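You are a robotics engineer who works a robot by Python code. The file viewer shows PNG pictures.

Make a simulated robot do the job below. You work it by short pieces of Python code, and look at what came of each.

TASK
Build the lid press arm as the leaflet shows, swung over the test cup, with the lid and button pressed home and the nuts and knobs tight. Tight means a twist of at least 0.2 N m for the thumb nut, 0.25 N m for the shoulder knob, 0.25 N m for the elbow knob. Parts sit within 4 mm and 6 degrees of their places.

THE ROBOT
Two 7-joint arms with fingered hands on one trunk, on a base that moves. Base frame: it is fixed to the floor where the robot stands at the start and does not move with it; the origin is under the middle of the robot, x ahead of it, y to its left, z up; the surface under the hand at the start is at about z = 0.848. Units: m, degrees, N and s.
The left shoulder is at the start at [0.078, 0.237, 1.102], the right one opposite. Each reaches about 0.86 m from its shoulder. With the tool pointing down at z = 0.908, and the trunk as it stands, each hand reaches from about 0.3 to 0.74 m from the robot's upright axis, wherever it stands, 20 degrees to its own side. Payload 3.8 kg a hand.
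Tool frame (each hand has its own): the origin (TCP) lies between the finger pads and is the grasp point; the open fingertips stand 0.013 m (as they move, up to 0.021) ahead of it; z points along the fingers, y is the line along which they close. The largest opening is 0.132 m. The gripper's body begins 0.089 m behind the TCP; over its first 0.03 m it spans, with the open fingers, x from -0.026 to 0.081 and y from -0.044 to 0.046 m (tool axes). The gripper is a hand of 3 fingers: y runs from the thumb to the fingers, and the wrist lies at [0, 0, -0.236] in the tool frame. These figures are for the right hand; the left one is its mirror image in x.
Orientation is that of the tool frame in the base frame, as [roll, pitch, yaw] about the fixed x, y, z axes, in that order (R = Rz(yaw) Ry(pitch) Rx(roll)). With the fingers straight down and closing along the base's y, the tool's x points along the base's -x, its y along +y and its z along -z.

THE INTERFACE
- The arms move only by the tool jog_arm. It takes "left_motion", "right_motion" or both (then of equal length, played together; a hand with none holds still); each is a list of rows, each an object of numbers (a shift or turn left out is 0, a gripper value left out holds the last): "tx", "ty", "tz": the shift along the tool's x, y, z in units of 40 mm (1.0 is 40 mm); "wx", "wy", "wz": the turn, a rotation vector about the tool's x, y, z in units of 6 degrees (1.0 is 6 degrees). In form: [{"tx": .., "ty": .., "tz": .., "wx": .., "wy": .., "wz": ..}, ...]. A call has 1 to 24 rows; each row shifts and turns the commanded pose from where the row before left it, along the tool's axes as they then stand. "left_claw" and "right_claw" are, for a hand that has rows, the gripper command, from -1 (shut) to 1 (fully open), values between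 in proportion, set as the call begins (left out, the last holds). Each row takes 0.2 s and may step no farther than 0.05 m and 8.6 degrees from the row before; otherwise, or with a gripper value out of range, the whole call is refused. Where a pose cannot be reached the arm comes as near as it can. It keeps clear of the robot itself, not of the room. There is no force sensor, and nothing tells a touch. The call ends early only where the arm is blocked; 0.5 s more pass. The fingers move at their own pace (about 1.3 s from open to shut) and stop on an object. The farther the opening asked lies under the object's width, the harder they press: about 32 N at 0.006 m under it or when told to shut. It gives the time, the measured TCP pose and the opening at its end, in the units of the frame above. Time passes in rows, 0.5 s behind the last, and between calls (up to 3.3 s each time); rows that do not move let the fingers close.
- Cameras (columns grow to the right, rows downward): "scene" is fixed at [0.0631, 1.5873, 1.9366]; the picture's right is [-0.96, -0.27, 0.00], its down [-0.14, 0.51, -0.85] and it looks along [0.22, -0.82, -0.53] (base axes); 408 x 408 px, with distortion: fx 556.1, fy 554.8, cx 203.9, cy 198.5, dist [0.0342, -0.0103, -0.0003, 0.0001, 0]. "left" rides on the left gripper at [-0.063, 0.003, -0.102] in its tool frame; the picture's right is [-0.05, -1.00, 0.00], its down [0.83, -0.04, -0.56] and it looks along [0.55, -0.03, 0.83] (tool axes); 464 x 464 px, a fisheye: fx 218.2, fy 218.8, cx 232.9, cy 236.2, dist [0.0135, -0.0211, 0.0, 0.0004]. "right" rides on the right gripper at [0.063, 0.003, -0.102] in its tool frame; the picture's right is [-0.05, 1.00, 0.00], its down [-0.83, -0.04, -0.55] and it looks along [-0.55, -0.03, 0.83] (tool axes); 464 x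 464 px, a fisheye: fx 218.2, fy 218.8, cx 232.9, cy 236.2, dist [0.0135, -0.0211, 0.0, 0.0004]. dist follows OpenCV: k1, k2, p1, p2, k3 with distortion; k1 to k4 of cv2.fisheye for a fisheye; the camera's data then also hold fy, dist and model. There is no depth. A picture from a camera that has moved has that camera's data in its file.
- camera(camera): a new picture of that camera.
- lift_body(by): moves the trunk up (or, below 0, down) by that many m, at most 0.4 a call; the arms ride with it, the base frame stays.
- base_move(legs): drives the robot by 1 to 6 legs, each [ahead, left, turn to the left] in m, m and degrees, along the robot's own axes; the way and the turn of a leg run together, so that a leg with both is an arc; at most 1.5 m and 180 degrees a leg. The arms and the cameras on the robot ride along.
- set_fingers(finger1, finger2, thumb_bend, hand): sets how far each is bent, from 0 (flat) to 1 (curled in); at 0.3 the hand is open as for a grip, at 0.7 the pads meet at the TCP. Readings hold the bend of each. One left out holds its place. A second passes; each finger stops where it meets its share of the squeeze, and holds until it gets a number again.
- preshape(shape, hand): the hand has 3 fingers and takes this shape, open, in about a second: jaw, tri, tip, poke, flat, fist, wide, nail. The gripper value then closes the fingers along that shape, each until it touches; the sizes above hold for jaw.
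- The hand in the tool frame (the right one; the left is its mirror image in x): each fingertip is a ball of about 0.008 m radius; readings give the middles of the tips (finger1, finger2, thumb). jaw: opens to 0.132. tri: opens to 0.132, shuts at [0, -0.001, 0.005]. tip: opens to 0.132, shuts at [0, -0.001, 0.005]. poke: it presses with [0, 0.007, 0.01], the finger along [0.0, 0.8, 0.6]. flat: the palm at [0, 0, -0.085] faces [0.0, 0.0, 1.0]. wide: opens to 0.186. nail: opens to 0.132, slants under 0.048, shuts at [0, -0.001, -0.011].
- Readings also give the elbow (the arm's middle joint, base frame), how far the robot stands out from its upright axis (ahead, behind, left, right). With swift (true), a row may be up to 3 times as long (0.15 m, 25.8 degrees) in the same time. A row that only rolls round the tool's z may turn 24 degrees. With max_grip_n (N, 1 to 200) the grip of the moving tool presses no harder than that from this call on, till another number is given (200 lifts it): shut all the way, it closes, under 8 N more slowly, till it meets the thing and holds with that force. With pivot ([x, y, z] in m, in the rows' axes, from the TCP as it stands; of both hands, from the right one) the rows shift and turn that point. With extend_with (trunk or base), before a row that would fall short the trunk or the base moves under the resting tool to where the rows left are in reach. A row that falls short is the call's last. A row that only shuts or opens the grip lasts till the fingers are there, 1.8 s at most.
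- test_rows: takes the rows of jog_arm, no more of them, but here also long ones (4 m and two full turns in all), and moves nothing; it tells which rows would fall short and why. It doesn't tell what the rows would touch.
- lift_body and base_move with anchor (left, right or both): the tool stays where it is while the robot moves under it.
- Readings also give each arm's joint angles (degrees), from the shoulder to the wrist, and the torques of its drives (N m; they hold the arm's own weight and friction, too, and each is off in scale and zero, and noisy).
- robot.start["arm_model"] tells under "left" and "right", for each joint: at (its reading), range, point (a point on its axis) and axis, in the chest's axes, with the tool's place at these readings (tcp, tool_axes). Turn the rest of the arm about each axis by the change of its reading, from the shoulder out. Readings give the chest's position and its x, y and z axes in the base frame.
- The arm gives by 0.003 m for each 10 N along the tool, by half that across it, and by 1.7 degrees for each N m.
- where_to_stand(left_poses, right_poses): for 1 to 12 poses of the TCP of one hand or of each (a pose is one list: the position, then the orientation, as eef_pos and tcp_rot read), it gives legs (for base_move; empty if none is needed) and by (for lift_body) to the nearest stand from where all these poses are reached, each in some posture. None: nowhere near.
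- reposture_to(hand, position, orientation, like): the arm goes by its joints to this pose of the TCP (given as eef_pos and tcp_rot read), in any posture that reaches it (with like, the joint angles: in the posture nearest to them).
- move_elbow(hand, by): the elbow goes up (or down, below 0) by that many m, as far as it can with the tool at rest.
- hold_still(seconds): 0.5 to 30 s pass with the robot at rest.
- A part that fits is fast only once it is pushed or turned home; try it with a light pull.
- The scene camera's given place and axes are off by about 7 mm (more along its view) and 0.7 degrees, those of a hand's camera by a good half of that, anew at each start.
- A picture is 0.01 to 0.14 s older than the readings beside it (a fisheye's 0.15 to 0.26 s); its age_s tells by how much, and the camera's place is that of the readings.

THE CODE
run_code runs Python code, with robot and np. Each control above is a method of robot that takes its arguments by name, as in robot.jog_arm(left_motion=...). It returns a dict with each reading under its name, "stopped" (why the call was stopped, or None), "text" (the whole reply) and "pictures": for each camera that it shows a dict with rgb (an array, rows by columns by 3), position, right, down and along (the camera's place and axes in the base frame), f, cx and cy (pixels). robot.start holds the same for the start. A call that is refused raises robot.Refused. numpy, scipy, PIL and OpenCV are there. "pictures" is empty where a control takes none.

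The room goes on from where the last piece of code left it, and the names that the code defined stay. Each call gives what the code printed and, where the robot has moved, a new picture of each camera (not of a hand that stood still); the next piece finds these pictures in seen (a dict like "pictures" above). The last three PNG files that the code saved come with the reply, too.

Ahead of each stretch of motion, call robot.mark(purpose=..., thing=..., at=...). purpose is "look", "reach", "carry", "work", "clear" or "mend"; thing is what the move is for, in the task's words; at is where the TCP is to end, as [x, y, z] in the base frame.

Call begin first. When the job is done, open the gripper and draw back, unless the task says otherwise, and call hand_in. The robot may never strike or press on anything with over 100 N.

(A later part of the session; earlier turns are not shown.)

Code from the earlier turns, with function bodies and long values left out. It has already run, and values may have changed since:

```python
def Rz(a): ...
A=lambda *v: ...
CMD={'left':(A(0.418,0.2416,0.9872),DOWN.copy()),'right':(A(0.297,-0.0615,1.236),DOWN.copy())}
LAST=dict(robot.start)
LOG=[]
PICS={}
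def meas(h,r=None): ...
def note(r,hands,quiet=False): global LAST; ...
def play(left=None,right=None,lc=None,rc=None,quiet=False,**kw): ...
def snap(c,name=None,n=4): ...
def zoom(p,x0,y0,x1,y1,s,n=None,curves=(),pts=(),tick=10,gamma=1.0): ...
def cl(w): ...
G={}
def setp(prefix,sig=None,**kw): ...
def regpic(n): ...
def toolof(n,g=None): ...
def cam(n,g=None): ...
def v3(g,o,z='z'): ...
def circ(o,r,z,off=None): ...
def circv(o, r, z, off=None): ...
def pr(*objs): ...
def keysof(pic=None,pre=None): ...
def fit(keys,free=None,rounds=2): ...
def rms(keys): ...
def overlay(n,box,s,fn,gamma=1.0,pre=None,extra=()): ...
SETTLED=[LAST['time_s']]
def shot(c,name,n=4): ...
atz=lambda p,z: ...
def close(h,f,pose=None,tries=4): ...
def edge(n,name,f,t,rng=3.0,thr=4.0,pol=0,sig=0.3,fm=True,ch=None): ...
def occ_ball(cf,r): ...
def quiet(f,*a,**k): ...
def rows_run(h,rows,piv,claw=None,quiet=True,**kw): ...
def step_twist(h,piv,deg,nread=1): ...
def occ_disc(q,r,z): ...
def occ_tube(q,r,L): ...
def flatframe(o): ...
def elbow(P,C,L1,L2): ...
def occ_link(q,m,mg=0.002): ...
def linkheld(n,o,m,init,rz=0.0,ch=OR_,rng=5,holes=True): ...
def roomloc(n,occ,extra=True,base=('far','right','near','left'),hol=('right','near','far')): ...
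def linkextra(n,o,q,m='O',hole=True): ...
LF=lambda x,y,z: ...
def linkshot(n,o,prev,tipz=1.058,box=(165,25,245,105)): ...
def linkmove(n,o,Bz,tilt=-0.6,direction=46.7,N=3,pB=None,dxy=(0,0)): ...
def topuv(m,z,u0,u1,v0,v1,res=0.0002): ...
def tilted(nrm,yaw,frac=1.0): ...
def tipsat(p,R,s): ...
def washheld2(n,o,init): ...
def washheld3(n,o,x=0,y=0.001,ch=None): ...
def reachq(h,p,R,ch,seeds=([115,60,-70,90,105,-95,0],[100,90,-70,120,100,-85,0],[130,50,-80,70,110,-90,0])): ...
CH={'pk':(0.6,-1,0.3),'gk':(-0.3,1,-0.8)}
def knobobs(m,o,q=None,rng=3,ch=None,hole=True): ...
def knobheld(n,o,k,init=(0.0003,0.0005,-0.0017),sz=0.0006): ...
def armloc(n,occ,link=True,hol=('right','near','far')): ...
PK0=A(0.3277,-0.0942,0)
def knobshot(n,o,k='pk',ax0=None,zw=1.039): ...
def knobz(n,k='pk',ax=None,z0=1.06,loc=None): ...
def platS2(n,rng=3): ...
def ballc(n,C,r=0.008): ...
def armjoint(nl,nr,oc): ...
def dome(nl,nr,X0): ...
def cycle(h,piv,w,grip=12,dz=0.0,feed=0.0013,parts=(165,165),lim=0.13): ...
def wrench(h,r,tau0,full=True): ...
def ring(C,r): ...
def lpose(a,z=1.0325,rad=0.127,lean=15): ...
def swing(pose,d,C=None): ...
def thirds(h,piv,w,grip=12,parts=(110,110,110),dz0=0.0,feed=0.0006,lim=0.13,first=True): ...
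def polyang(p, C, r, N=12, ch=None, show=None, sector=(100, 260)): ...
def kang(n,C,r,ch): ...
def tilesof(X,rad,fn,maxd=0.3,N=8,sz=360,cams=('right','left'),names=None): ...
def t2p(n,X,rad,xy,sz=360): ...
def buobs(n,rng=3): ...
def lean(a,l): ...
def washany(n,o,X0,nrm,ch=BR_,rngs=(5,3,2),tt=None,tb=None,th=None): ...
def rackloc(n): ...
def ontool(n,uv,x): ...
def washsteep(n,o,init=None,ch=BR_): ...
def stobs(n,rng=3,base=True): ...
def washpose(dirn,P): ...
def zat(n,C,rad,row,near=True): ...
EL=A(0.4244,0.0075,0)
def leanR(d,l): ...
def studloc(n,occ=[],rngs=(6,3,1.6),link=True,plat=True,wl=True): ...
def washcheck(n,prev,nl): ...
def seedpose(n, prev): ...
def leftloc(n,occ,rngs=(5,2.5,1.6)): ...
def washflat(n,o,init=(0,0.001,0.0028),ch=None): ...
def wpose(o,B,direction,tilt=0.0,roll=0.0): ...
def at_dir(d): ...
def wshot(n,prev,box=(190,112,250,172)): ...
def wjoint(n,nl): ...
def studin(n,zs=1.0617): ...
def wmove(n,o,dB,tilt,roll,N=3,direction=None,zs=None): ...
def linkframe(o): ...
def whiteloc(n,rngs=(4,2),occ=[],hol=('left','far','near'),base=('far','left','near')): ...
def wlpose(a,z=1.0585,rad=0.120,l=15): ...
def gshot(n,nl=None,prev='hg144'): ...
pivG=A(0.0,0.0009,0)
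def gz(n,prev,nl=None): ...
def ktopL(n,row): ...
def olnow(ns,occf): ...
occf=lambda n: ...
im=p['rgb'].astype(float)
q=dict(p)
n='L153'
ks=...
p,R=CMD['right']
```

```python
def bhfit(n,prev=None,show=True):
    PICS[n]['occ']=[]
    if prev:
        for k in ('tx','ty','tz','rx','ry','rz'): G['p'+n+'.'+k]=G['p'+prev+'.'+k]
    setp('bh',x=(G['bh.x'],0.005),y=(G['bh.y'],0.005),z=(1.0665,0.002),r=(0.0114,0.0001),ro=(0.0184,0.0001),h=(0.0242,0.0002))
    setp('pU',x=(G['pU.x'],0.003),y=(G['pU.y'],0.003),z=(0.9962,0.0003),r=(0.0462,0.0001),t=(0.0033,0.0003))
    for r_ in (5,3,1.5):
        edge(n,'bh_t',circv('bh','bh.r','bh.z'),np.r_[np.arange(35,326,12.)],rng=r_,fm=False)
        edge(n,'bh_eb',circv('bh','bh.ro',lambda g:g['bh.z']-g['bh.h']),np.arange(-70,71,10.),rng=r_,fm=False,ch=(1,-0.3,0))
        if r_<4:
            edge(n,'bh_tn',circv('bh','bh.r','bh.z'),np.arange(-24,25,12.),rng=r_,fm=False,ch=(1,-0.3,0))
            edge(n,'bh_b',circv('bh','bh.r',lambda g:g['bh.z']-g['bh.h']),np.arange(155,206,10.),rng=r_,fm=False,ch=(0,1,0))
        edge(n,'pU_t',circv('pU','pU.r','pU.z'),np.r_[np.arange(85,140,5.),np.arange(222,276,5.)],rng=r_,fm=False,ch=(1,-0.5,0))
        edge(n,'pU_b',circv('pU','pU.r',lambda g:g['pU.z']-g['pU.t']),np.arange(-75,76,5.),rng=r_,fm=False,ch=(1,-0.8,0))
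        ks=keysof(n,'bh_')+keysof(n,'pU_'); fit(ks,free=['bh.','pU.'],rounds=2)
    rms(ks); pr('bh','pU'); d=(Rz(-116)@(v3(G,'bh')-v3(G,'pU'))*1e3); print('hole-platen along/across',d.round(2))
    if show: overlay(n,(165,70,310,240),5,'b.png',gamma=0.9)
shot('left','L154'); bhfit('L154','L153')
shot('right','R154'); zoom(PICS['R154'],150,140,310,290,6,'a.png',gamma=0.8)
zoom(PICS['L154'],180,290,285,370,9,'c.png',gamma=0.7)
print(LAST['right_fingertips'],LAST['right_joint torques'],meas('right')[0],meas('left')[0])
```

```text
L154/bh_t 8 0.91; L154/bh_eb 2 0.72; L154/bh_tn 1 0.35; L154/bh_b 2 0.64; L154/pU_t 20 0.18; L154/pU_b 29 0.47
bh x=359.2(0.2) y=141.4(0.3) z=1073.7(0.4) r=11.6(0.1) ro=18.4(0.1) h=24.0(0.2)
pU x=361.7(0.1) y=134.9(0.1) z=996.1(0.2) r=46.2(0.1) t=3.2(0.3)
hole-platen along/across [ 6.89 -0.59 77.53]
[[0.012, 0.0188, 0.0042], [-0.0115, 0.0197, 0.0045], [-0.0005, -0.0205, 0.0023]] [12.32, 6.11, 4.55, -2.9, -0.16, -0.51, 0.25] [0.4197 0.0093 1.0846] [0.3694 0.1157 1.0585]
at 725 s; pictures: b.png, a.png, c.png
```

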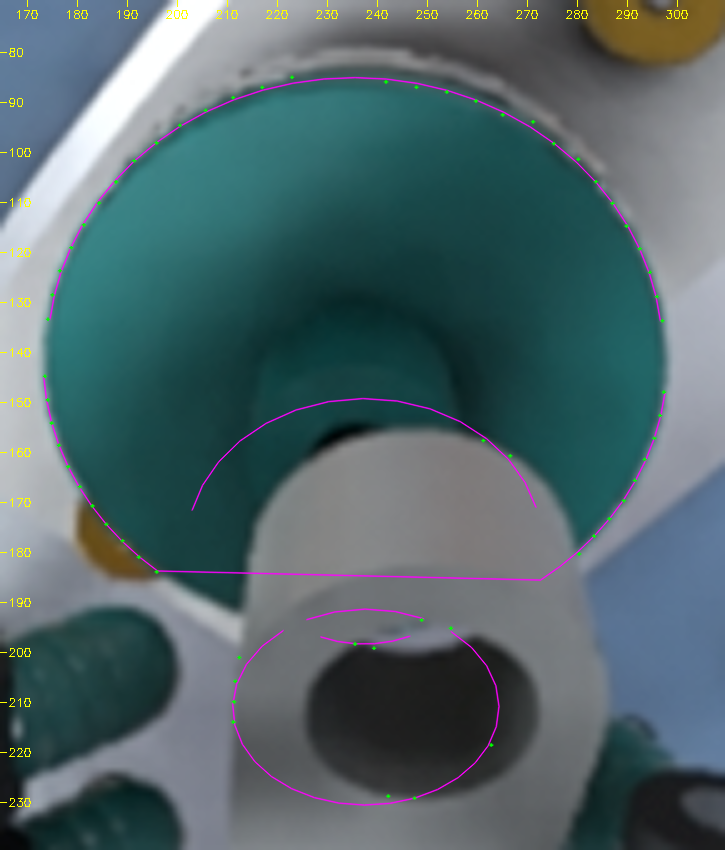

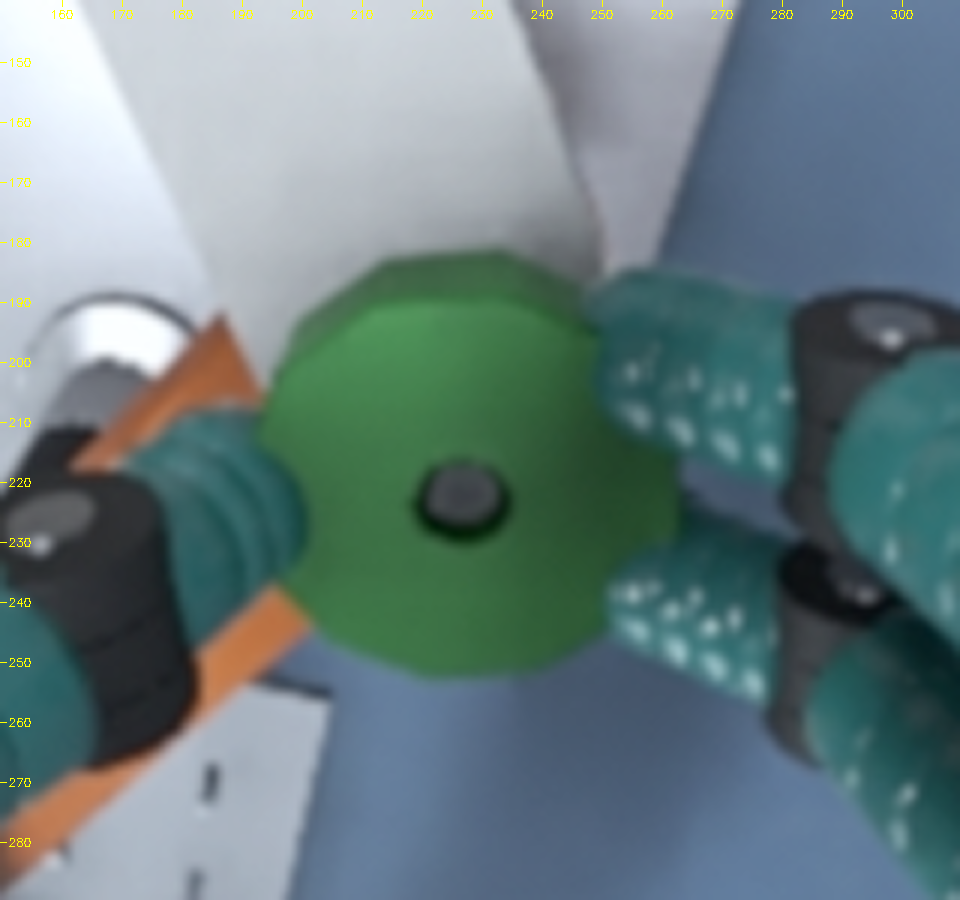

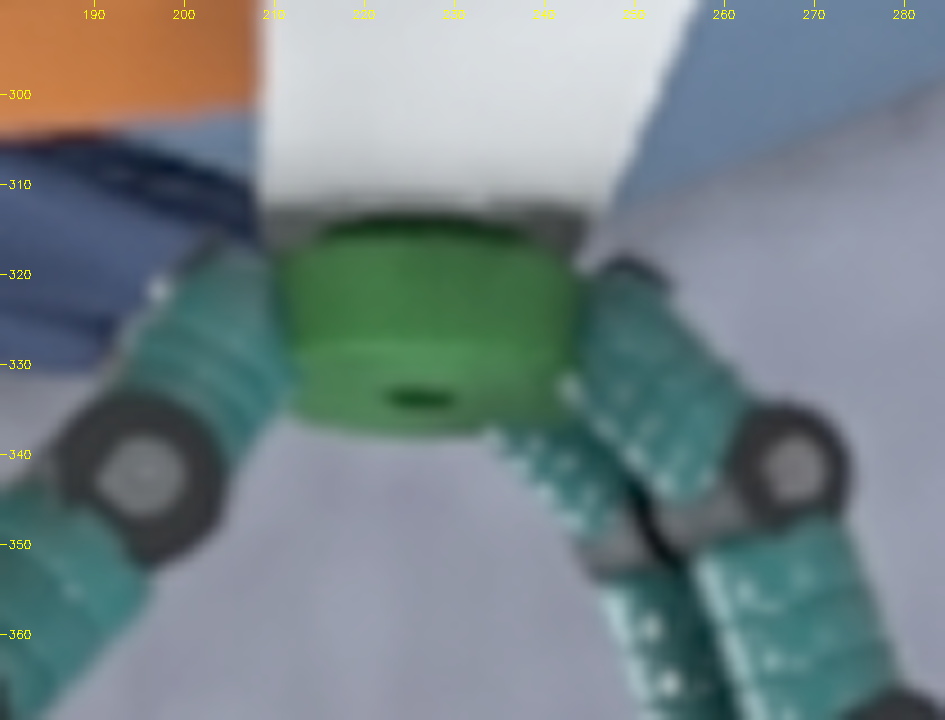

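```python
G['bh.x']=0.3612+0.0049*np.cos(np.radians(26))+0.002*np.cos(np.radians(-64)); G['bh.y']=0.1372+0.0049*np.sin(np.radians(26))+0.002*np.sin(np.radians(-64))
bhfit('L154','L153')
print(LAST['left_fingertips'],LAST['left_width'],LAST['left_bend'],LAST['left_joint torques'])
n='R154'; o='kz154'; setp(o,x=(EL[0],0.003),y=(EL[1],0.003),z=(1.0855,0.002))
oc=[occ_disc(o,0.0225,1.0855),occ_disc(o,0.0225,1.0725)]; pk_=[occ_ball(lambda:atz(PK0,1.055),0.027)]
seedpose(n,'R152')
roomloc(n,oc+pk_+[occ_link('olS','O'),occ_link('wlS','Wh',0.006),occ_tube('post@',0.019,0.2),occ_disc('platS',0.05,0.997)],extra=False,hol=()); PICS[n]['occ']=[]
k='gk'; pr('gk','kz152')
for r_ in (5,2):
    edge(n,o+'_t',circv(o,k+'.r',lambda g:g[o+'.z']-0.0008),np.arange(150,216,5.),rng=r_,ch=CH[k],fm=False)
    edge(n,o+'_b',circv(o,k+'.r',lambda g:g[o+'.z']+G[k+'.zb']-G[k+'.z']),np.arange(-35,35,5.),rng=r_,ch=CH[k],fm=False)
    edge(n,o+'_h',circ(o,k+'.ri',o+'.z'),np.arange(0,360,15.),rng=min(r_,3),fm=False,sig=0.5)
    fit(keysof(n,o+'_'),free=[o+'.'],rounds=2)
p,T_=toolof(n); print(p.round(4),v3(G,o).round(4),(T_.T@(v3(G,o)-p)*1e3).round(1))
for m,oo in (('R152','kz152'),('R154','kz154')):
    for sec in ((145,218),(150,210)): print(m,polyang(cam(m),v3(G,oo)-A(0,0,0.0008),G['gk.r'],ch=CH['gk'],sector=sec))
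overlay(n,(150,140,310,290),5,'a.png',pre=o)
```

```text
L154/bh_t 25 0.17; L154/bh_eb 15 0.19; L154/bh_tn 5 0.50; L154/bh_b 6 0.19; L154/pU_t 20 0.17; L154/pU_b 29 0.49
bh x=367.6(0.2) y=137.8(0.3) z=1066.7(0.3) r=11.3(0.1) ro=18.5(0.1) h=24.1(0.1)
pU x=361.7(0.1) y=134.9(0.1) z=996.1(0.2) r=46.2(0.1) t=3.2(0.3)
hole-platen along/across [ 0.04 -6.58 70.52]
[[-0.0128, 0.028, 0.005], [0.0119, 0.0271, 0.0051], [0.0, -0.0312, 0.004]] 0.0397 [0.58, 0.58, 0.57] [9.6, -1.08, 4.2, -2.63, 0.37, -0.48, 0.03]
R154/base_far 38 0.09; R154/base_right 7 0.21; R154/base_near 28 0.17; R154/base_left 27 0.09; R154/rack_far 40 0.11; R154/rack_left 6 0.45
pR154 tx=0.9(0.4) ty=-1.3(0.5) tz=1.3(0.2) rx=-0.5(1.4) ry=-0.8(1.4) rz=-0.1(0.5)
gk x=590.9(0.1) y=-344.4(0.1) z=856.5(0.1) r=19.6(0.1) zb=844.2(0.1) ri=4.2(0.1)
kz152 x=421.6(0.1) y=9.5(0.1) z=1085.5(0.2)
[0.4226 0.0081 1.0853] [0.423  0.0078 1.0855] [-0.3  0.4 -0.2]
R152 (np.float64(24.782108882307234), np.float64(0.21722820507282764), np.float64(0.04530933842757448))
R152 (np.float64(26.239652921021158), np.float64(0.20743005533728195), np.float64(0.04180838131758943))
R154 (np.float64(23.42799759500964), np.float64(0.19266699660653014), np.float64(0.025545728006799023))
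R154 (np.float64(22.714457190893523), np.float64(0.1944047999668281), np.float64(0.03132951810246899))
at 725 s; pictures: b.png, a.png
```

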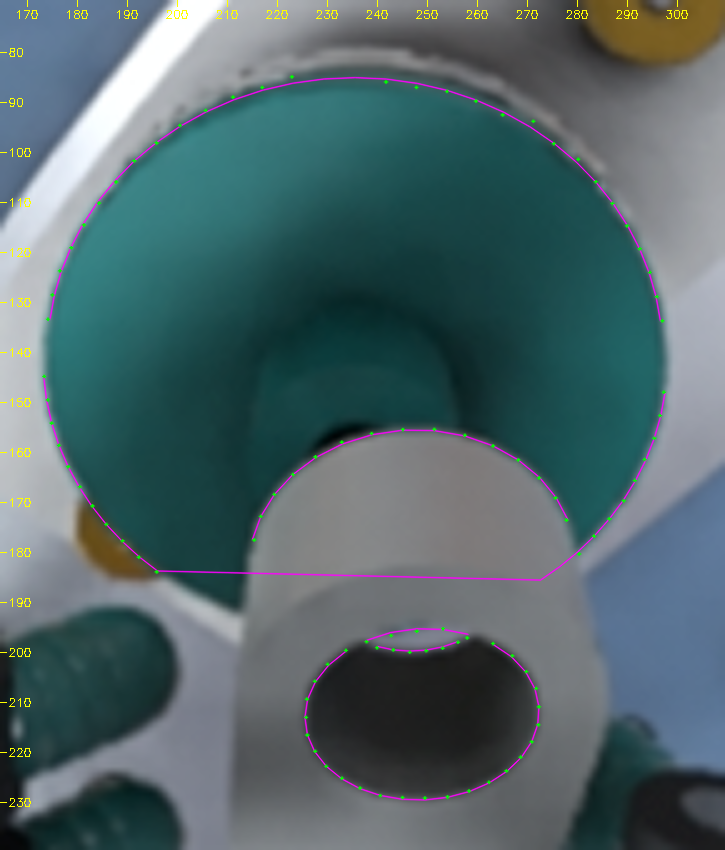

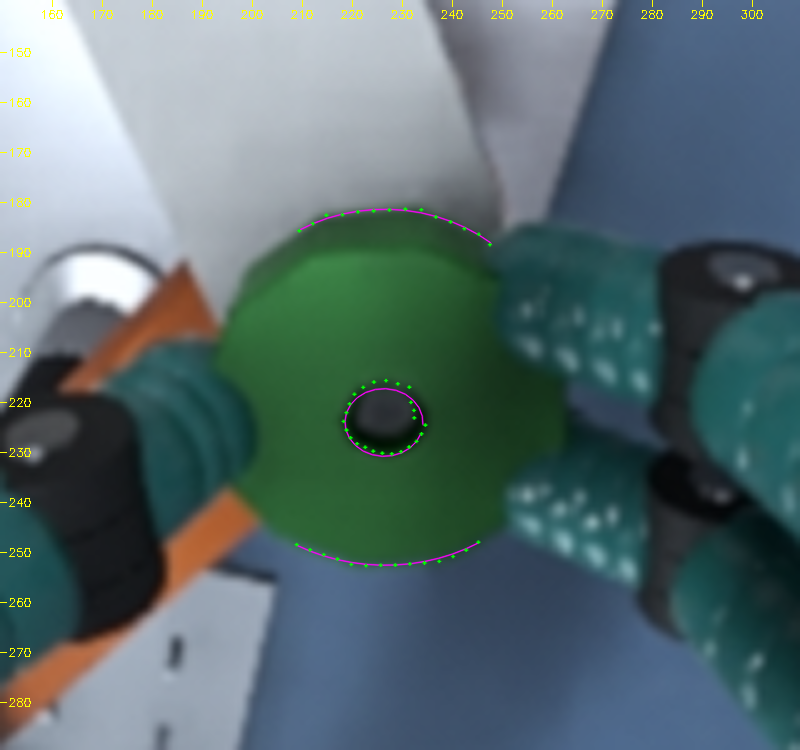

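```python
L0=[l[0] for l in LOG if abs(l[0]['time_s']-714.3)<0.05][-1]
print([ (l[0]['time_s'],l[0]['left_joint torques']) for l in LOG[-10:]])
tl=np.mean([robot.camera(camera='left').get('left_joint torques',LAST['left_joint torques']) for _ in range(1)],0)
for h in ('left','right'):
    print(h,wrench(h,LAST,L0[h+'_joint torques'],False)[0].round(2),wrench(h,LAST,L0[h+'_joint torques'],True)[0].round(2))
for l in LOG[-60:]:
    r=l[0]; print(r['time_s'],r['right_width'],r['right_joint angles'][6],r['right_joint torques'][4:],r['left_joint torques'][3:],r['left_fingertips'][2][1],r['left_width'])
```

```text
[(699.4, [8.82, -1.28, 3.81, -3.29, -0.21, -0.4, -0.08]), (701.0, [10.36, -1.34, 4.56, -2.82, 0.18, -0.58, 0.01]), (703.0, [9.81, -1.64, 4.45, -2.71, 0.29, -0.23, 0.02]), (703.7, [9.8, -1.43, 4.35, -2.75, 0.27, -0.39, 0.06]), (713.8, [9.22, -1.21, 4.01, -3.31, -0.07, -0.36, -0.01]), (714.3, [9.34, -1.69, 4.45, -3.69, -0.07, -0.29, 0.03]), (715.4, [9.34, -1.31, 4.0, -3.28, -0.11, -0.39, -0.03]), (715.9, [9.61, -1.27, 4.22, -2.83, -0.09, -0.35, -0.01]), (716.5, [9.15, -1.34, 3.92, -2.12, 0.36, -0.26, 0.01]), (717.1, [9.6, -1.08, 4.2, -2.63, 0.37, -0.48, 0.03])]
left [1.81 0.9  0.45] [ 4.11 -2.88  1.82  1.    0.59 -0.02]
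right [-0.57  2.46  1.85] [ 0.08  4.39  2.4  -0.54  0.1   0.24]
616.8 0.0475 35.4 [0.06, -0.12, -0.02] [-2.31, 0.05, -0.25, 0.03] -0.0215 0.024
617.3 0.0475 35.4 [0.05, -0.06, -0.03] [-2.26, 0.07, -0.2, -0.04] -0.0215 0.024
618.1 0.0475 35.4 [0.06, -0.06, -0.04] [-2.2, -0.13, -0.2, 0.01] -0.0215 0.024
619.6 0.0475 35.4 [0.09, -0.07, -0.03] [-2.23, -0.08, -0.12, 0.01] -0.0312 0.0443
620.1 0.0475 35.4 [0.07, -0.08, -0.01] [-2.27, 0.01, -0.11, 0.0] -0.0312 0.0443
621.0 0.1306 35.4 [0.03, -0.06, -0.04] [-2.77, -0.08, -0.12, 0.03] -0.0312 0.0443
621.5 0.1321 35.4 [0.04, -0.06, -0.04] [-2.44, -0.05, -0.1, 0.04] -0.0312 0.0443
624.8 0.0527 36.9 [0.04, -0.1, -0.01] [-3.47, 0.03, -0.25, -0.03] -0.0312 0.0443
625.3 0.0527 36.9 [0.04, -0.07, -0.03] [-3.65, -0.03, -0.35, -0.06] -0.0312 0.0443
627.0 0.0327 36.9 [0.02, -0.07, -0.03] [-3.58, -0.03, -0.36, -0.01] -0.0312 0.0443
627.5 0.0327 36.9 [0.02, -0.06, -0.03] [-3.4, -0.06, -0.34, 0.07] -0.0312 0.0443
628.5 0.0327 37.0 [0.04, -0.14, -0.06] [-3.61, 0.0, -0.28, 0.03] -0.0312 0.0443
629.0 0.0327 36.9 [0.01, -0.07, -0.03] [-3.25, -0.04, -0.36, 0.04] -0.0312 0.0443
634.4 0.0323 -118.9 [0.19, -0.12, 0.02] [-3.69, -0.01, -0.21, -0.02] -0.0312 0.0443
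635.5 0.0323 -126.4 [0.03, -0.02, 0.01] [-3.4, -0.06, -0.31, -0.03] -0.0312 0.0443
636.0 0.0323 -126.4 [0.1, -0.13, -0.03] [-3.02, -0.04, -0.34, 0.0] -0.0312 0.0443
637.3 0.0321 -125.1 [0.05, -0.08, 0.0] [-2.92, -0.05, -0.31, -0.01] -0.0312 0.0443
637.8 0.0321 -125.1 [0.08, -0.07, -0.02] [-3.0, -0.01, -0.3, 0.02] -0.0312 0.0443
638.8 0.0321 -124.6 [-0.01, 0.02, -0.01] [-3.4, 0.0, -0.38, -0.02] -0.0312 0.0443
639.5 0.0321 -124.7 [0.08, -0.06, -0.04] [-3.32, -0.03, -0.27, 0.01] -0.0312 0.0443
640.7 0.0321 -123.4 [0.09, -0.06, -0.02] [-3.08, -0.03, -0.37, 0.0] -0.0312 0.0443
641.2 0.0321 -123.4 [0.06, -0.15, -0.03] [-3.18, 0.04, -0.33, 0.0] -0.0312 0.0443
646.4 0.0486 -133.1 [0.13, -0.02, -0.06] [-3.48, -0.05, -0.25, -0.06] -0.0346 0.0501
646.9 0.0486 -133.1 [0.05, -0.14, -0.02] [-2.71, -0.04, -0.3, 0.0] -0.0346 0.0501
648.0 0.0486 -133.7 [-0.02, -0.05, -0.06] [-2.99, -0.15, -0.43, 0.04] -0.0346 0.0501
648.5 0.0486 -133.7 [0.06, -0.1, -0.03] [-2.95, -0.05, -0.25, -0.03] -0.0346 0.0501
649.5 0.0329 -133.7 [0.04, -0.09, -0.01] [-3.0, -0.06, -0.33, 0.0] -0.0346 0.0501
650.0 0.0331 -133.7 [0.05, -0.09, -0.03] [-2.72, -0.09, -0.31, 0.03] -0.0346 0.0501
651.1 0.0331 -133.8 [0.13, -0.19, -0.06] [-3.08, -0.09, -0.26, 0.0] -0.0346 0.0501
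651.6 0.0331 -133.8 [0.04, -0.08, -0.03] [-3.09, -0.11, -0.3, 0.01] -0.0346 0.0501
655.2 0.0331 -162.0 [-0.04, -0.02, -0.03] [-3.05, -0.09, -0.33, -0.03] -0.0346 0.0501
655.7 0.0331 -162.0 [0.04, -0.12, -0.04] [-3.04, -0.1, -0.34, 0.03] -0.0346 0.0501
656.8 0.0331 -161.2 [0.02, -0.04, -0.01] [-3.02, -0.1, -0.3, -0.01] -0.0346 0.0501
657.3 0.0331 -161.2 [0.02, -0.11, -0.04] [-3.3, -0.04, -0.34, 0.0] -0.0346 0.0501
657.9 0.033 -161.1 [-0.06, -0.01, 0.0] [-3.45, -0.08, -0.31, 0.02] -0.0346 0.0501
658.3 0.0332 -161.0 [0.14, -0.03, -0.01] [-2.8, -0.09, -0.28, 0.02] -0.0346 0.0501
658.8 0.0329 -160.9 [0.11, 0.05, 0.0] [-2.99, -0.1, -0.32, 0.02] -0.0346 0.0501
659.4 0.0329 -160.8 [0.38, 0.27, -0.03] [-3.26, -0.1, -0.28, -0.06] -0.0346 0.0501
659.9 0.033 -160.8 [0.39, 0.24, -0.03] [-3.48, -0.08, -0.28, 0.0] -0.0346 0.0501
663.6 0.0327 151.7 [0.11, 0.07, 0.06] [-3.15, -0.14, -0.3, 0.08] -0.0346 0.0501
664.1 0.0327 151.7 [0.09, 0.1, -0.01] [-3.02, -0.06, -0.32, 0.04] -0.0346 0.0501
668.7 0.0469 -159.8 [0.11, -0.12, 0.0] [-3.05, -0.1, -0.33, 0.04] -0.0346 0.0501
673.4 0.0321 151.3 [-0.01, 0.1, -0.02] [-3.37, -0.08, -0.32, -0.04] -0.0346 0.0501
678.1 0.0466 -160.0 [-0.03, -0.18, -0.07] [-2.9, -0.06, -0.29, 0.0] -0.0346 0.0501
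682.4 0.033 151.6 [-0.17, 0.14, -0.04] [-3.09, -0.11, -0.25, 0.01] -0.0346 0.0501
687.1 0.0464 -159.9 [0.07, -0.16, 0.03] [-3.06, -0.14, -0.3, 0.04] -0.0346 0.0501
691.3 0.0324 150.4 [-0.13, 0.67, 0.0] [-3.42, -0.08, -0.19, 0.01] -0.0346 0.0501
691.8 0.0324 150.3 [-0.28, 0.44, -0.05] [-3.01, -0.05, -0.28, 0.02] -0.0346 0.0501
696.4 0.0467 -160.5 [-0.03, 0.0, 0.01] [-2.75, -0.1, -0.46, 0.01] -0.0276 0.0385
696.9 0.0467 -160.3 [0.01, -0.09, 0.0] [-3.26, -0.12, -0.32, -0.02] -0.0276 0.0385
699.4 0.0329 -56.2 [0.35, 0.55, 0.04] [-3.29, -0.21, -0.4, -0.08] -0.0276 0.0385
701.0 0.0295 45.0 [-0.04, 0.36, 0.12] [-2.82, 0.18, -0.58, 0.01] -0.0301 0.0395
703.0 0.0283 149.9 [-0.5, 0.36, 0.12] [-2.71, 0.29, -0.23, 0.02] -0.0301 0.0395
703.7 0.0295 150.1 [-0.28, 0.12, 0.2] [-2.75, 0.27, -0.39, 0.06] -0.0301 0.0395
713.8 0.0454 62.1 [0.09, -0.09, 0.02] [-3.31, -0.07, -0.36, -0.01] -0.0295 0.0387
714.3 0.0454 62.3 [0.07, -0.03, 0.0] [-3.69, -0.07, -0.29, 0.03] -0.0295 0.0387
715.4 0.0319 62.3 [0.08, -0.17, -0.03] [-3.28, -0.11, -0.39, -0.03] -0.0295 0.0387
715.9 0.0311 62.5 [-0.29, 0.11, -0.03] [-2.83, -0.09, -0.35, -0.01] -0.0295 0.0387
716.5 0.0284 67.6 [-0.42, -0.37, 0.26] [-2.12, 0.36, -0.26, 0.01] -0.0288 0.0395
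717.1 0.0276 67.6 [-0.16, -0.51, 0.25] [-2.63, 0.37, -0.48, 0.03] -0.0312 0.0397
at 728 s; pictures: none, as the robot has not moved
```

```python
robot.mark(purpose='work',thing='elbow knob',at=[0.367,0.1145,1.0585])
p,R=CMD['left']; ccw=A(np.cos(np.radians(206)),np.sin(np.radians(206)),0)
r=close('left',12,(p+0.003*ccw,R))
print(LAST['right_joint torques'],LAST['right_width'],LAST['right_fingertips'],meas('right')[0])
for h in ('left','right'): print(h,wrench(h,LAST,L0[h+'_joint torques'],False)[0].round(2))
shot('left','L155'); seedpose('L155','L154')
G['bh.x']+=0.004*ccw[0]; G['bh.y']+=0.004*ccw[1]
bhfit('L155'); shot('right','R155'); zoom(PICS['R155'],150,140,310,290,5,'a.png',gamma=0.8)
```

```text
left t=731.8 pos [0.3679 0.1141 1.0585] err mm [ 0.1 -0.7  0. ] rot err [ 0.2 -0.4 -0.8] w 0.0293 q [143.9, 85.2, -86.4, 131.0, -59.6, 76.2, 106.2] tau [7.95, -1.79, 2.64, -2.43, 0.11, -0.72, 0.32]
tips [[-0.0123, 0.0047, 0.0028], [0.0115, 0.0065, 0.0035], [-0.0007, -0.0369, 0.0036]]
[14.58, 3.3, 7.72, -1.79, 1.62, 0.4, -0.02] 0.0267 [[0.012, 0.0215, 0.0044], [-0.0123, 0.0214, 0.0063], [0.0001, -0.0178, 0.002]] [0.4231 0.0047 1.0814]
left [-0.37  3.13  6.54]
right [ 5.73 -3.5  -1.4 ]
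L155/bh_t 8 0.72; L155/bh_eb 1 0.53; L155/bh_tn 2 0.71; L155/bh_b 1 0.67; L155/pU_t 19 0.19; L155/pU_b 28 0.42
bh x=362.6(0.3) y=135.7(0.4) z=1070.1(0.5) r=11.2(0.1) ro=18.5(0.1) h=24.5(0.2)
pU x=361.4(0.1) y=135.5(0.1) z=995.7(0.2) r=46.0(0.1) t=3.2(0.3)
hole-platen along/across [-0.36 -1.07 74.46]
at 736 s; pictures: scene, right, left, b.png, a.png
```

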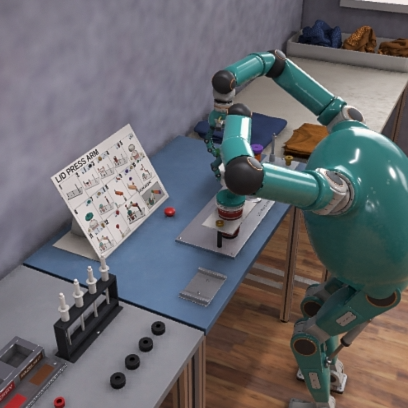

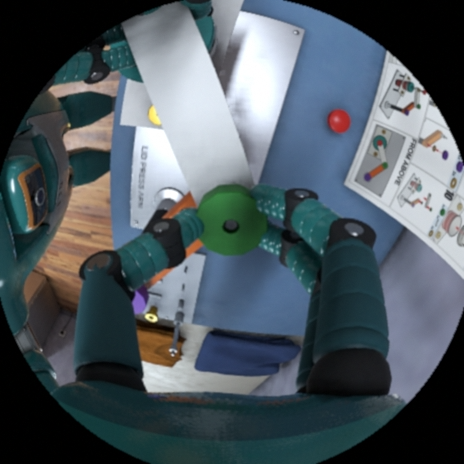

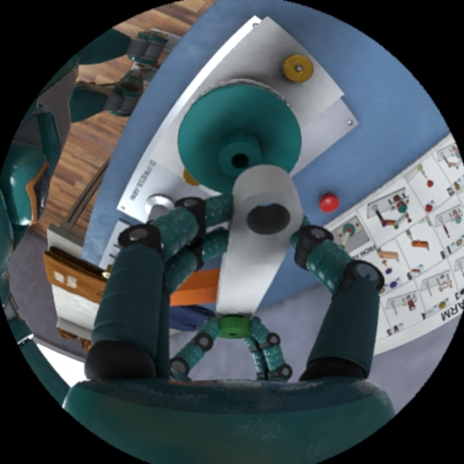

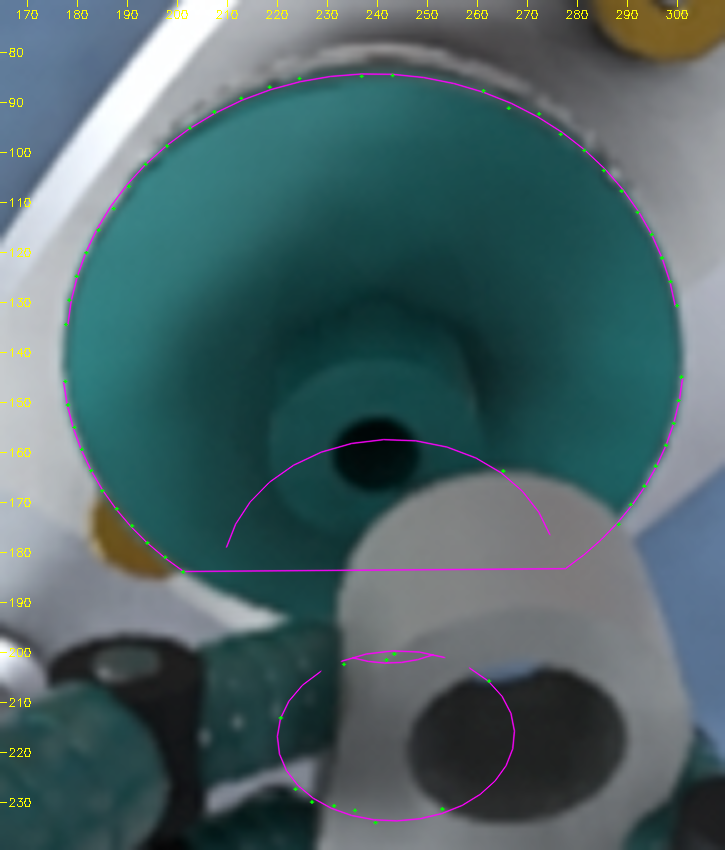

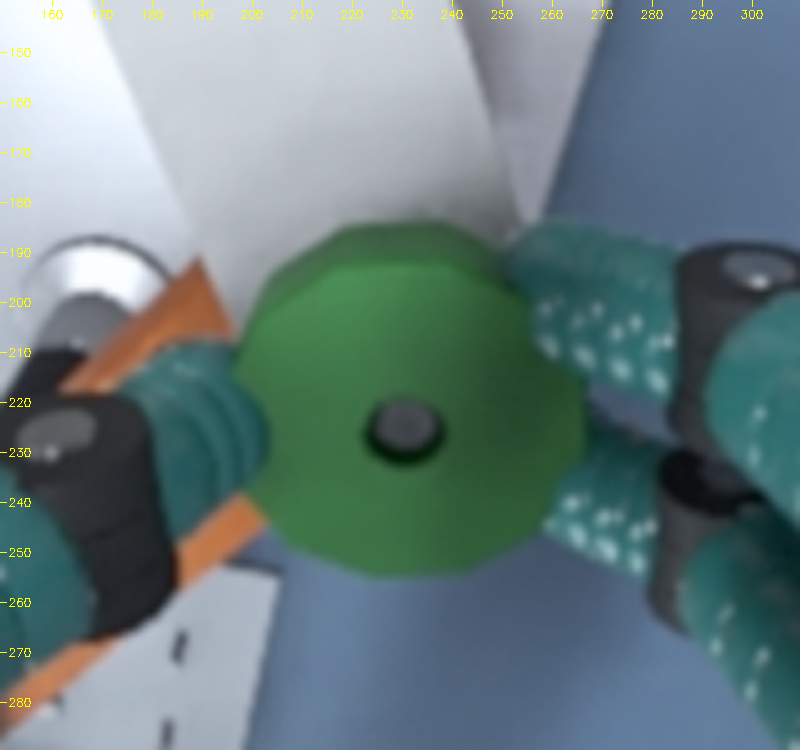

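```python
robot.mark(purpose='mend',thing='white link',at=[0.367,0.1145,1.0585])
r=play(left=[CMD['left']]*3,lc=cl(0.0385),max_grip_n=30)
r=robot.hold_still(seconds=0.5); note(r,[],True); SETTLED[0]=r['time_s']
print(LAST['left_fingertips'],LAST['left_width'],LAST['left_joint torques'],meas('left')[0])
print(LAST['right_joint torques'],LAST['right_width'],LAST['right_fingertips'],meas('right')[0])
for h in ('left','right'): print(h,wrench(h,LAST,L0[h+'_joint torques'],False)[0].round(2))
shot('left','L156',2); zoom(PICS['L156'],165,70,310,240,5,'b.png',gamma=0.9); shot('right','R156',2); zoom(PICS['R156'],150,140,310,290,5,'a.png',gamma=0.8)
```

```text
left t=738.2 pos [0.3673 0.1149 1.0577] err mm [-0.5  0.1 -0.8] rot err [ 0.2 -0.3 -0.1] w 0.0409 q [143.8, 85.1, -86.5, 131.1, -59.9, 76.1, 107.0] tau [9.19, -2.61, 4.23, -2.14, 0.54, -0.76, -0.01]
[[-0.0126, 0.0273, 0.0053], [0.0119, 0.0267, 0.005], [0.0001, -0.0327, 0.005]] 0.0409 [8.87, -2.14, 4.14, -2.23, 0.48, -0.78, -0.02] [0.3672 0.1147 1.0576]
[13.31, 5.83, 5.35, -3.02, 0.19, -0.26, 0.35] 0.026 [[0.0125, 0.0203, 0.0048], [-0.0116, 0.0202, 0.0053], [-0.0007, -0.0199, 0.0035]] [0.422  0.0071 1.0841]
left [1.81 2.95 2.79]
right [0.54 1.1  0.08]
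at 740 s; pictures: scene, left, b.png, a.png
```

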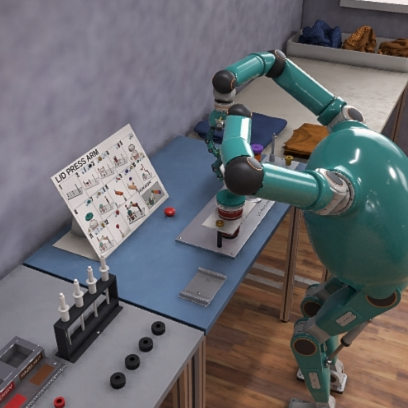

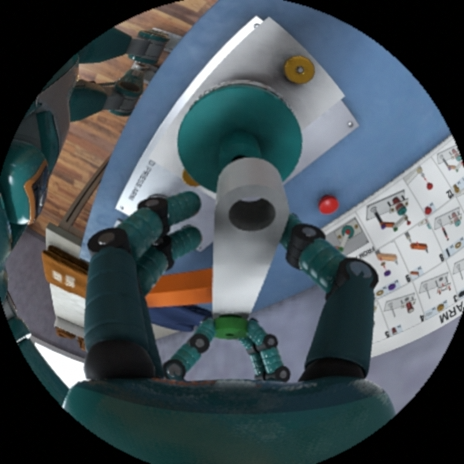

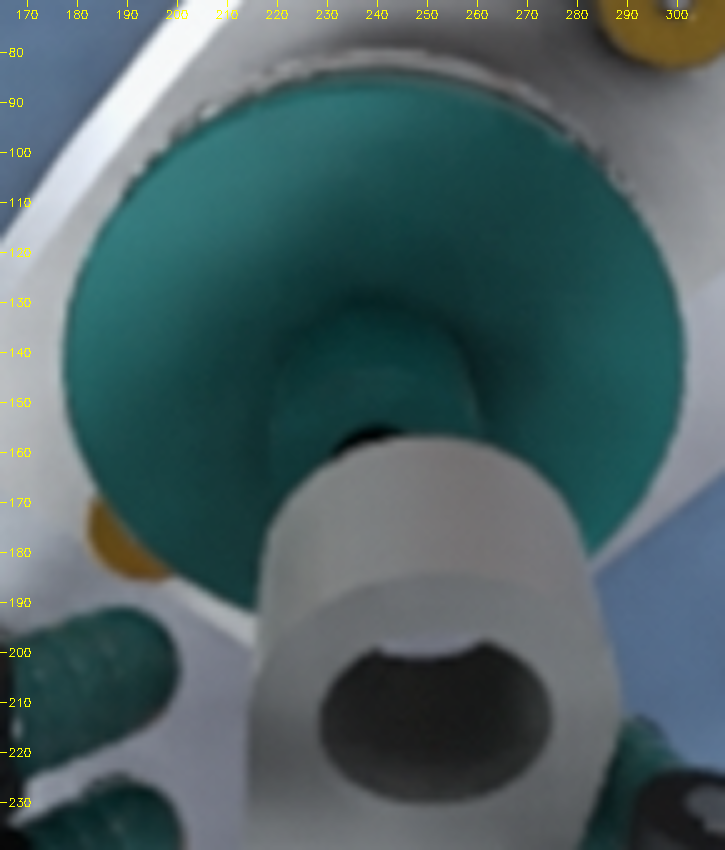

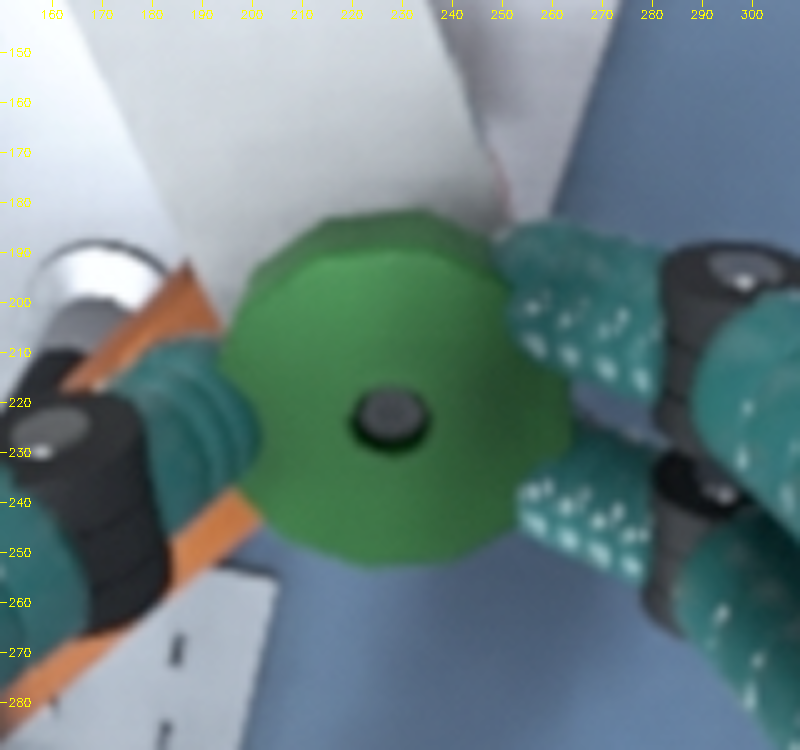

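```python
robot.mark(purpose='work',thing='elbow knob',at=[0.4232,0.0075,1.0843])
t=step_twist('right',pivG,5)
print(LAST['left_fingertips'],LAST['left_width'],LAST['left_joint torques'],meas('left')[0])
print(LAST['right_joint torques'],LAST['right_width'],LAST['right_fingertips'],meas('right')[0])
for h in ('left','right'): print(h,wrench(h,LAST,L0[h+'_joint torques'],False)[0].round(2))
shot('left','L157',2); zoom(PICS['L157'],165,70,310,240,5,'b.png',gamma=0.9); shot('right','R157',2); zoom(PICS['R157'],150,140,310,290,5,'a.png',gamma=0.8)
def gk(n,prev,show=False):
    o='kz'+n[1:]; setp(o,x=(EL[0],0.003),y=(EL[1],0.003),z=(1.0855,0.002)); k='gk'
    oc=[occ_disc(o,0.0225,1.0855),occ_disc(o,0.0225,1.0725)]; pk_=[occ_ball(lambda:atz(PK0,1.055),0.027)]
    seedpose(n,prev)
    quiet(roomloc,n,oc+pk_+[occ_link('olS','O'),occ_link('wlS','Wh',0.006),occ_tube('post@',0.019,0.2),occ_disc('platS',0.05,0.997)],extra=False,hol=()); PICS[n]['occ']=[]
    for r_ in (5,2):
        edge(n,o+'_t',circv(o,k+'.r',lambda g:g[o+'.z']-0.0008),np.arange(150,216,5.),rng=r_,ch=CH[k],fm=False)
        edge(n,o+'_b',circv(o,k+'.r',lambda g:g[o+'.z']+G[k+'.zb']-G[k+'.z']),np.arange(-35,35,5.),rng=r_,ch=CH[k],fm=False)
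        edge(n,o+'_h',circ(o,k+'.ri',o+'.z'),np.arange(0,360,15.),rng=min(r_,3),fm=False,sig=0.5)
        fit(keysof(n,o+'_'),free=[o+'.'],rounds=2)
    p,T_=toolof(n); print(n,'tcp',p.round(4),'knob',v3(G,o).round(4),(T_.T@(v3(G,o)-p)*1e3).round(1),'poly',[round(float(polyang(cam(n),v3(G,o)-A(0,0,0.0008),G['gk.r'],ch=CH['gk'],sector=sec)[0]),1) for sec in ((145,218),(150,210))])
gk('R155','R154'); gk('R156','R154'); gk('R157','R156')
```

```text
twist 5 tau [0.15 0.02 0.19] [0.22 0.16] w 0.0258 err [-2.1  3.5 -0. ] rot [0.  0.2 0.3]
[[-0.0126, 0.0273, 0.0053], [0.0119, 0.0267, 0.005], [0.0003, -0.0297, 0.0037]] 0.0398 [9.63, -1.33, 4.21, -2.6, 0.13, -0.7, 0.0] [0.3675 0.1138 1.0573]
[13.61, 5.57, 6.0, -3.19, 0.19, 0.08, 0.16] 0.0258 [[0.0114, 0.019, 0.0053], [-0.0116, 0.0202, 0.0053], [-0.0007, -0.0199, 0.0035]] [0.4211 0.0091 1.0843]
left [0.63 1.9  1.27]
right [ 0.19 -0.35 -0.65]
R155 tcp [0.4245 0.0048 1.0841] knob [0.4271 0.0037 1.0857] [-1.3  2.4 -1.6] poly [21.2, 21.5]
R156 tcp [0.4223 0.0077 1.0851] knob [0.4234 0.0073 1.0855] [-0.5  1.1 -0.4] poly [23.2, 24.1]
R157 tcp [0.4225 0.0071 1.0851] knob [0.4236 0.0067 1.0859] [-0.4  1.1 -0.8] poly [17.9, 18.0]
at 744 s; pictures: scene, right, b.png, a.png
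```

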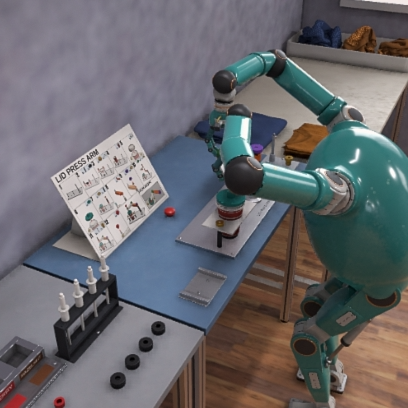

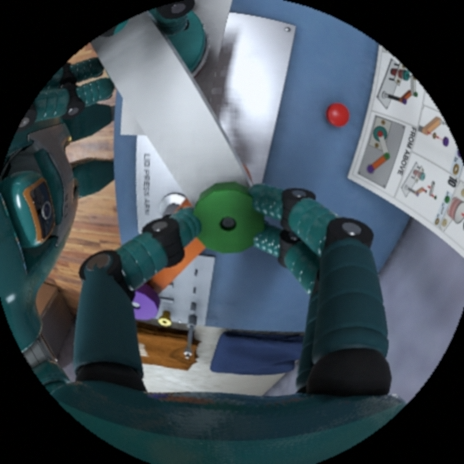

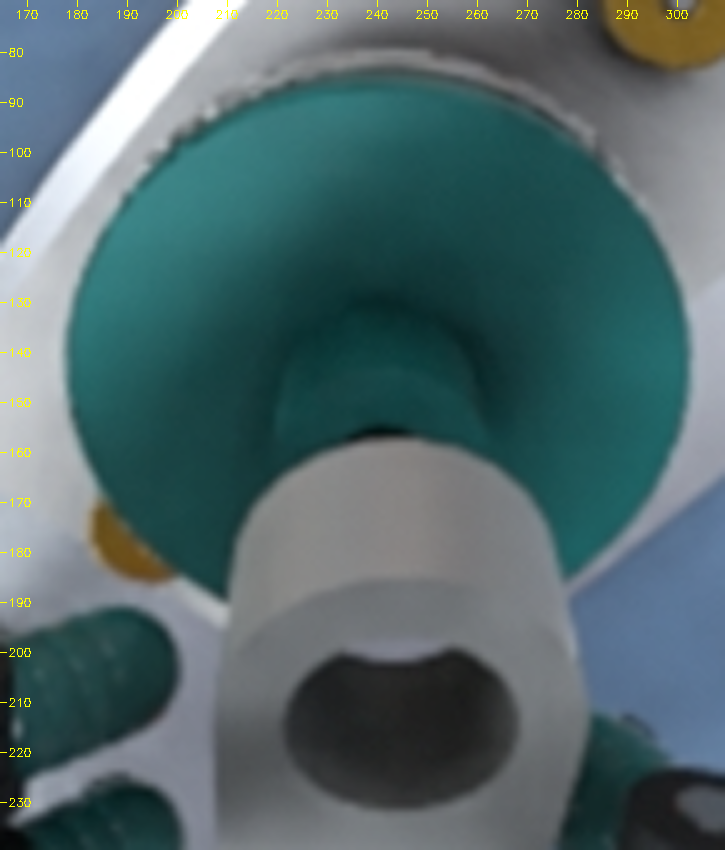

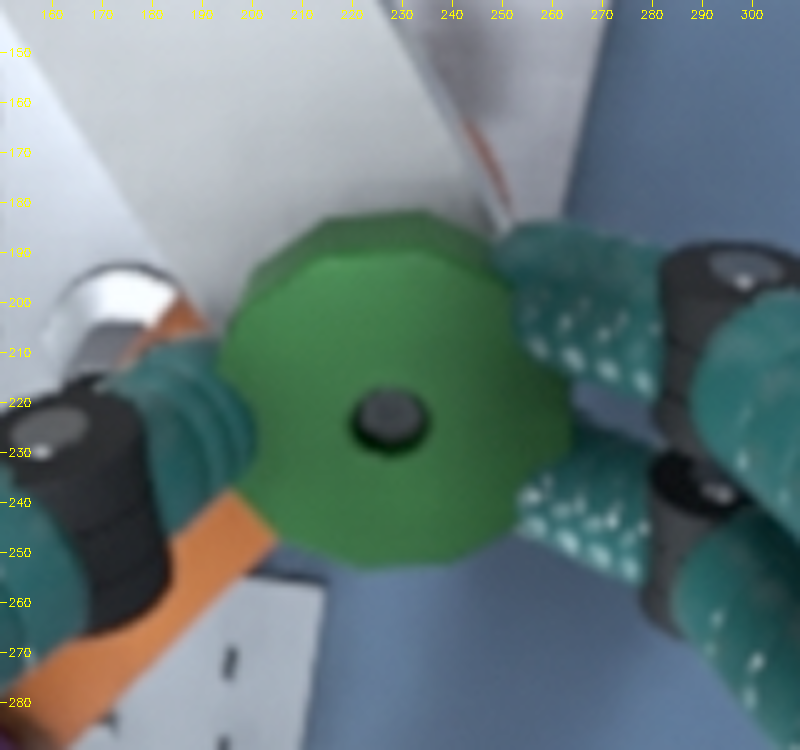

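```python
def tw(deg,n=None,nread=1):
    k=max(1,int(np.ceil(deg/6)))
    r=rows_run('right',[dict(wz=deg/6/k)]*k,pivG); T_=[r['right_joint torques'][6]]; F=[wrench('left',r,L0['left_joint torques'],False)[0]]
    for i in range(nread):
        r=robot.hold_still(seconds=0.5); note(r,[],True); SETTLED[0]=r['time_s']; T_.append(r['right_joint torques'][6]); F.append(wrench('left',r,L0['left_joint torques'],False)[0])
    print('twist',deg,'tau7',T_,'left F',np.round(F,1).tolist(),'thumb',r['left_fingertips'][2][1],'w',r['right_width'],'q7',r['right_joint angles'][6],'pos',r['right_eef_pos'])
    return np.mean(T_)
t=tw(12)
shot('left','L158',2); zoom(PICS['L158'],165,70,310,240,5,'b.png',gamma=0.9); shot('right','R158',2); zoom(PICS['R158'],150,140,310,290,5,'a.png',gamma=0.8)
gk('R158','R157')
```

```text
twist 12 tau7 [0.28, 0.27] left F [[0.9, 2.2, 2.1], [1.3, 1.8, 0.2]] thumb -0.0312 w 0.0252 q7 82.9 pos [0.422, 0.0071, 1.0839]
R158 tcp [0.4228 0.007  1.0853] knob [0.4237 0.0068 1.0862] [-0.1  0.9 -0.8] poly [6.1, 6.2]
at 750 s; pictures: scene, right, b.png, a.png
```

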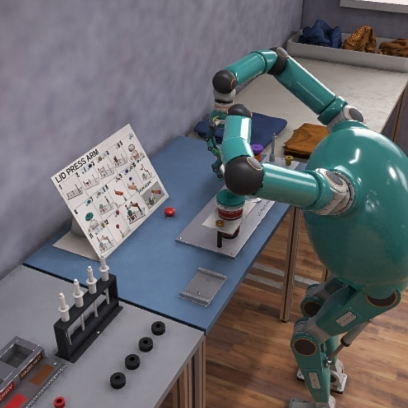

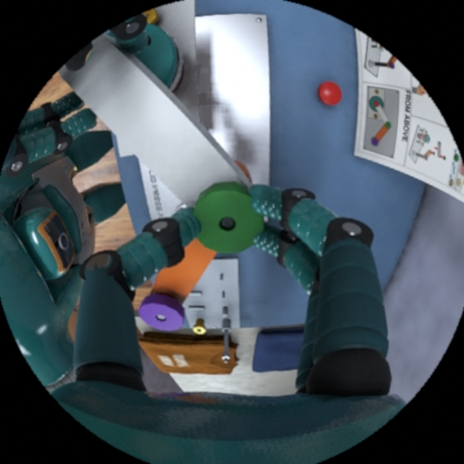

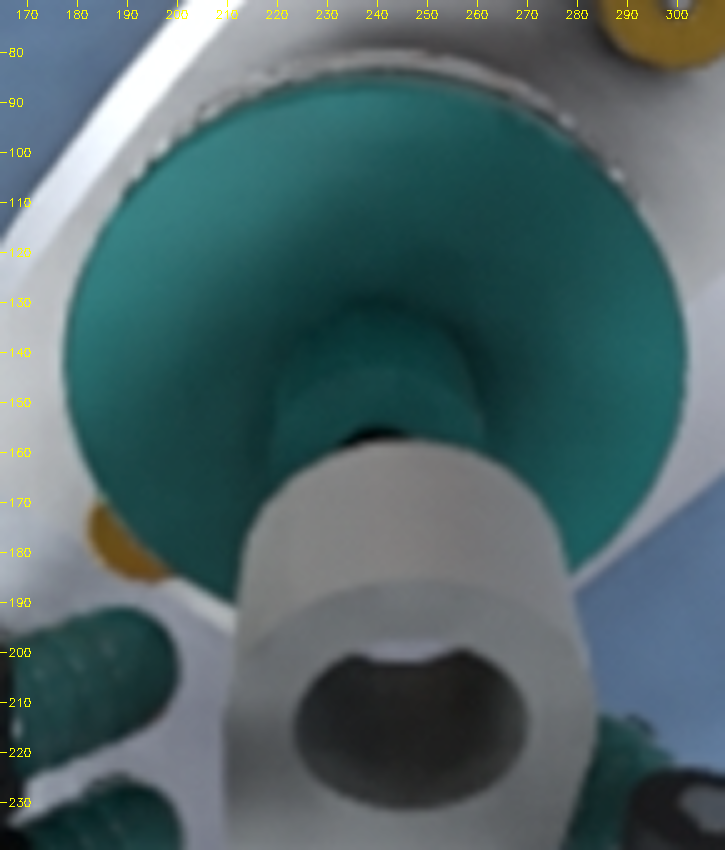

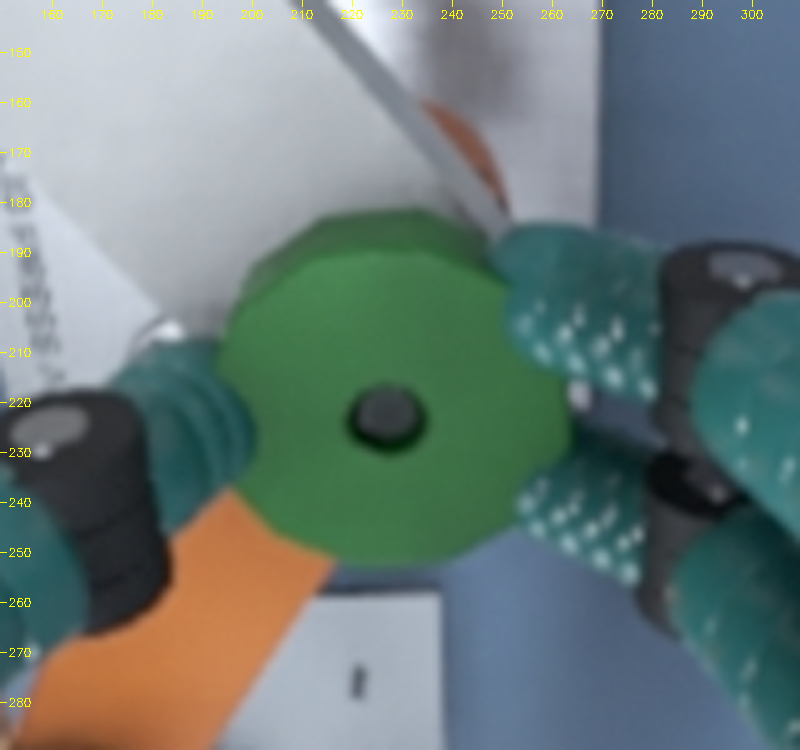

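```python
for i in range(5):
    t=tw(15,nread=0)
    if t>0.38 or LAST['left_fingertips'][2][1]<-0.034 or LAST['right_width']<0.023 or LAST['right_joint angles'][6]>148: break
shot('left','L159',2); zoom(PICS['L159'],165,70,310,240,5,'b.png',gamma=0.9); shot('right','R159',2); zoom(PICS['R159'],150,140,310,290,5,'a.png',gamma=0.8)
print(LAST['right_joint torques'],LAST['left_fingertips'])
gk('R159','R158')
```

```text
twist 15 tau7 [0.34] left F [[2.1, 2.1, 1.9]] thumb -0.0312 w 0.0253 q7 97.1 pos [0.4208, 0.0089, 1.0838]
twist 15 tau7 [0.43] left F [[2.2, 3.3, 3.7]] thumb -0.0325 w 0.0254 q7 110.9 pos [0.4228, 0.0083, 1.0844]
[12.52, 6.43, 4.0, -3.84, -0.45, -0.63, 0.42] [[-0.0126, 0.0273, 0.0053], [0.0119, 0.0267, 0.005], [0.0003, -0.0325, 0.005]]
R159 tcp [0.4223 0.0083 1.0869] knob [0.4224 0.0084 1.0867] [ 0.1 -0.   0.2] poly [6.9, 7.4]
at 759 s; pictures: scene, right, b.png, a.png
```

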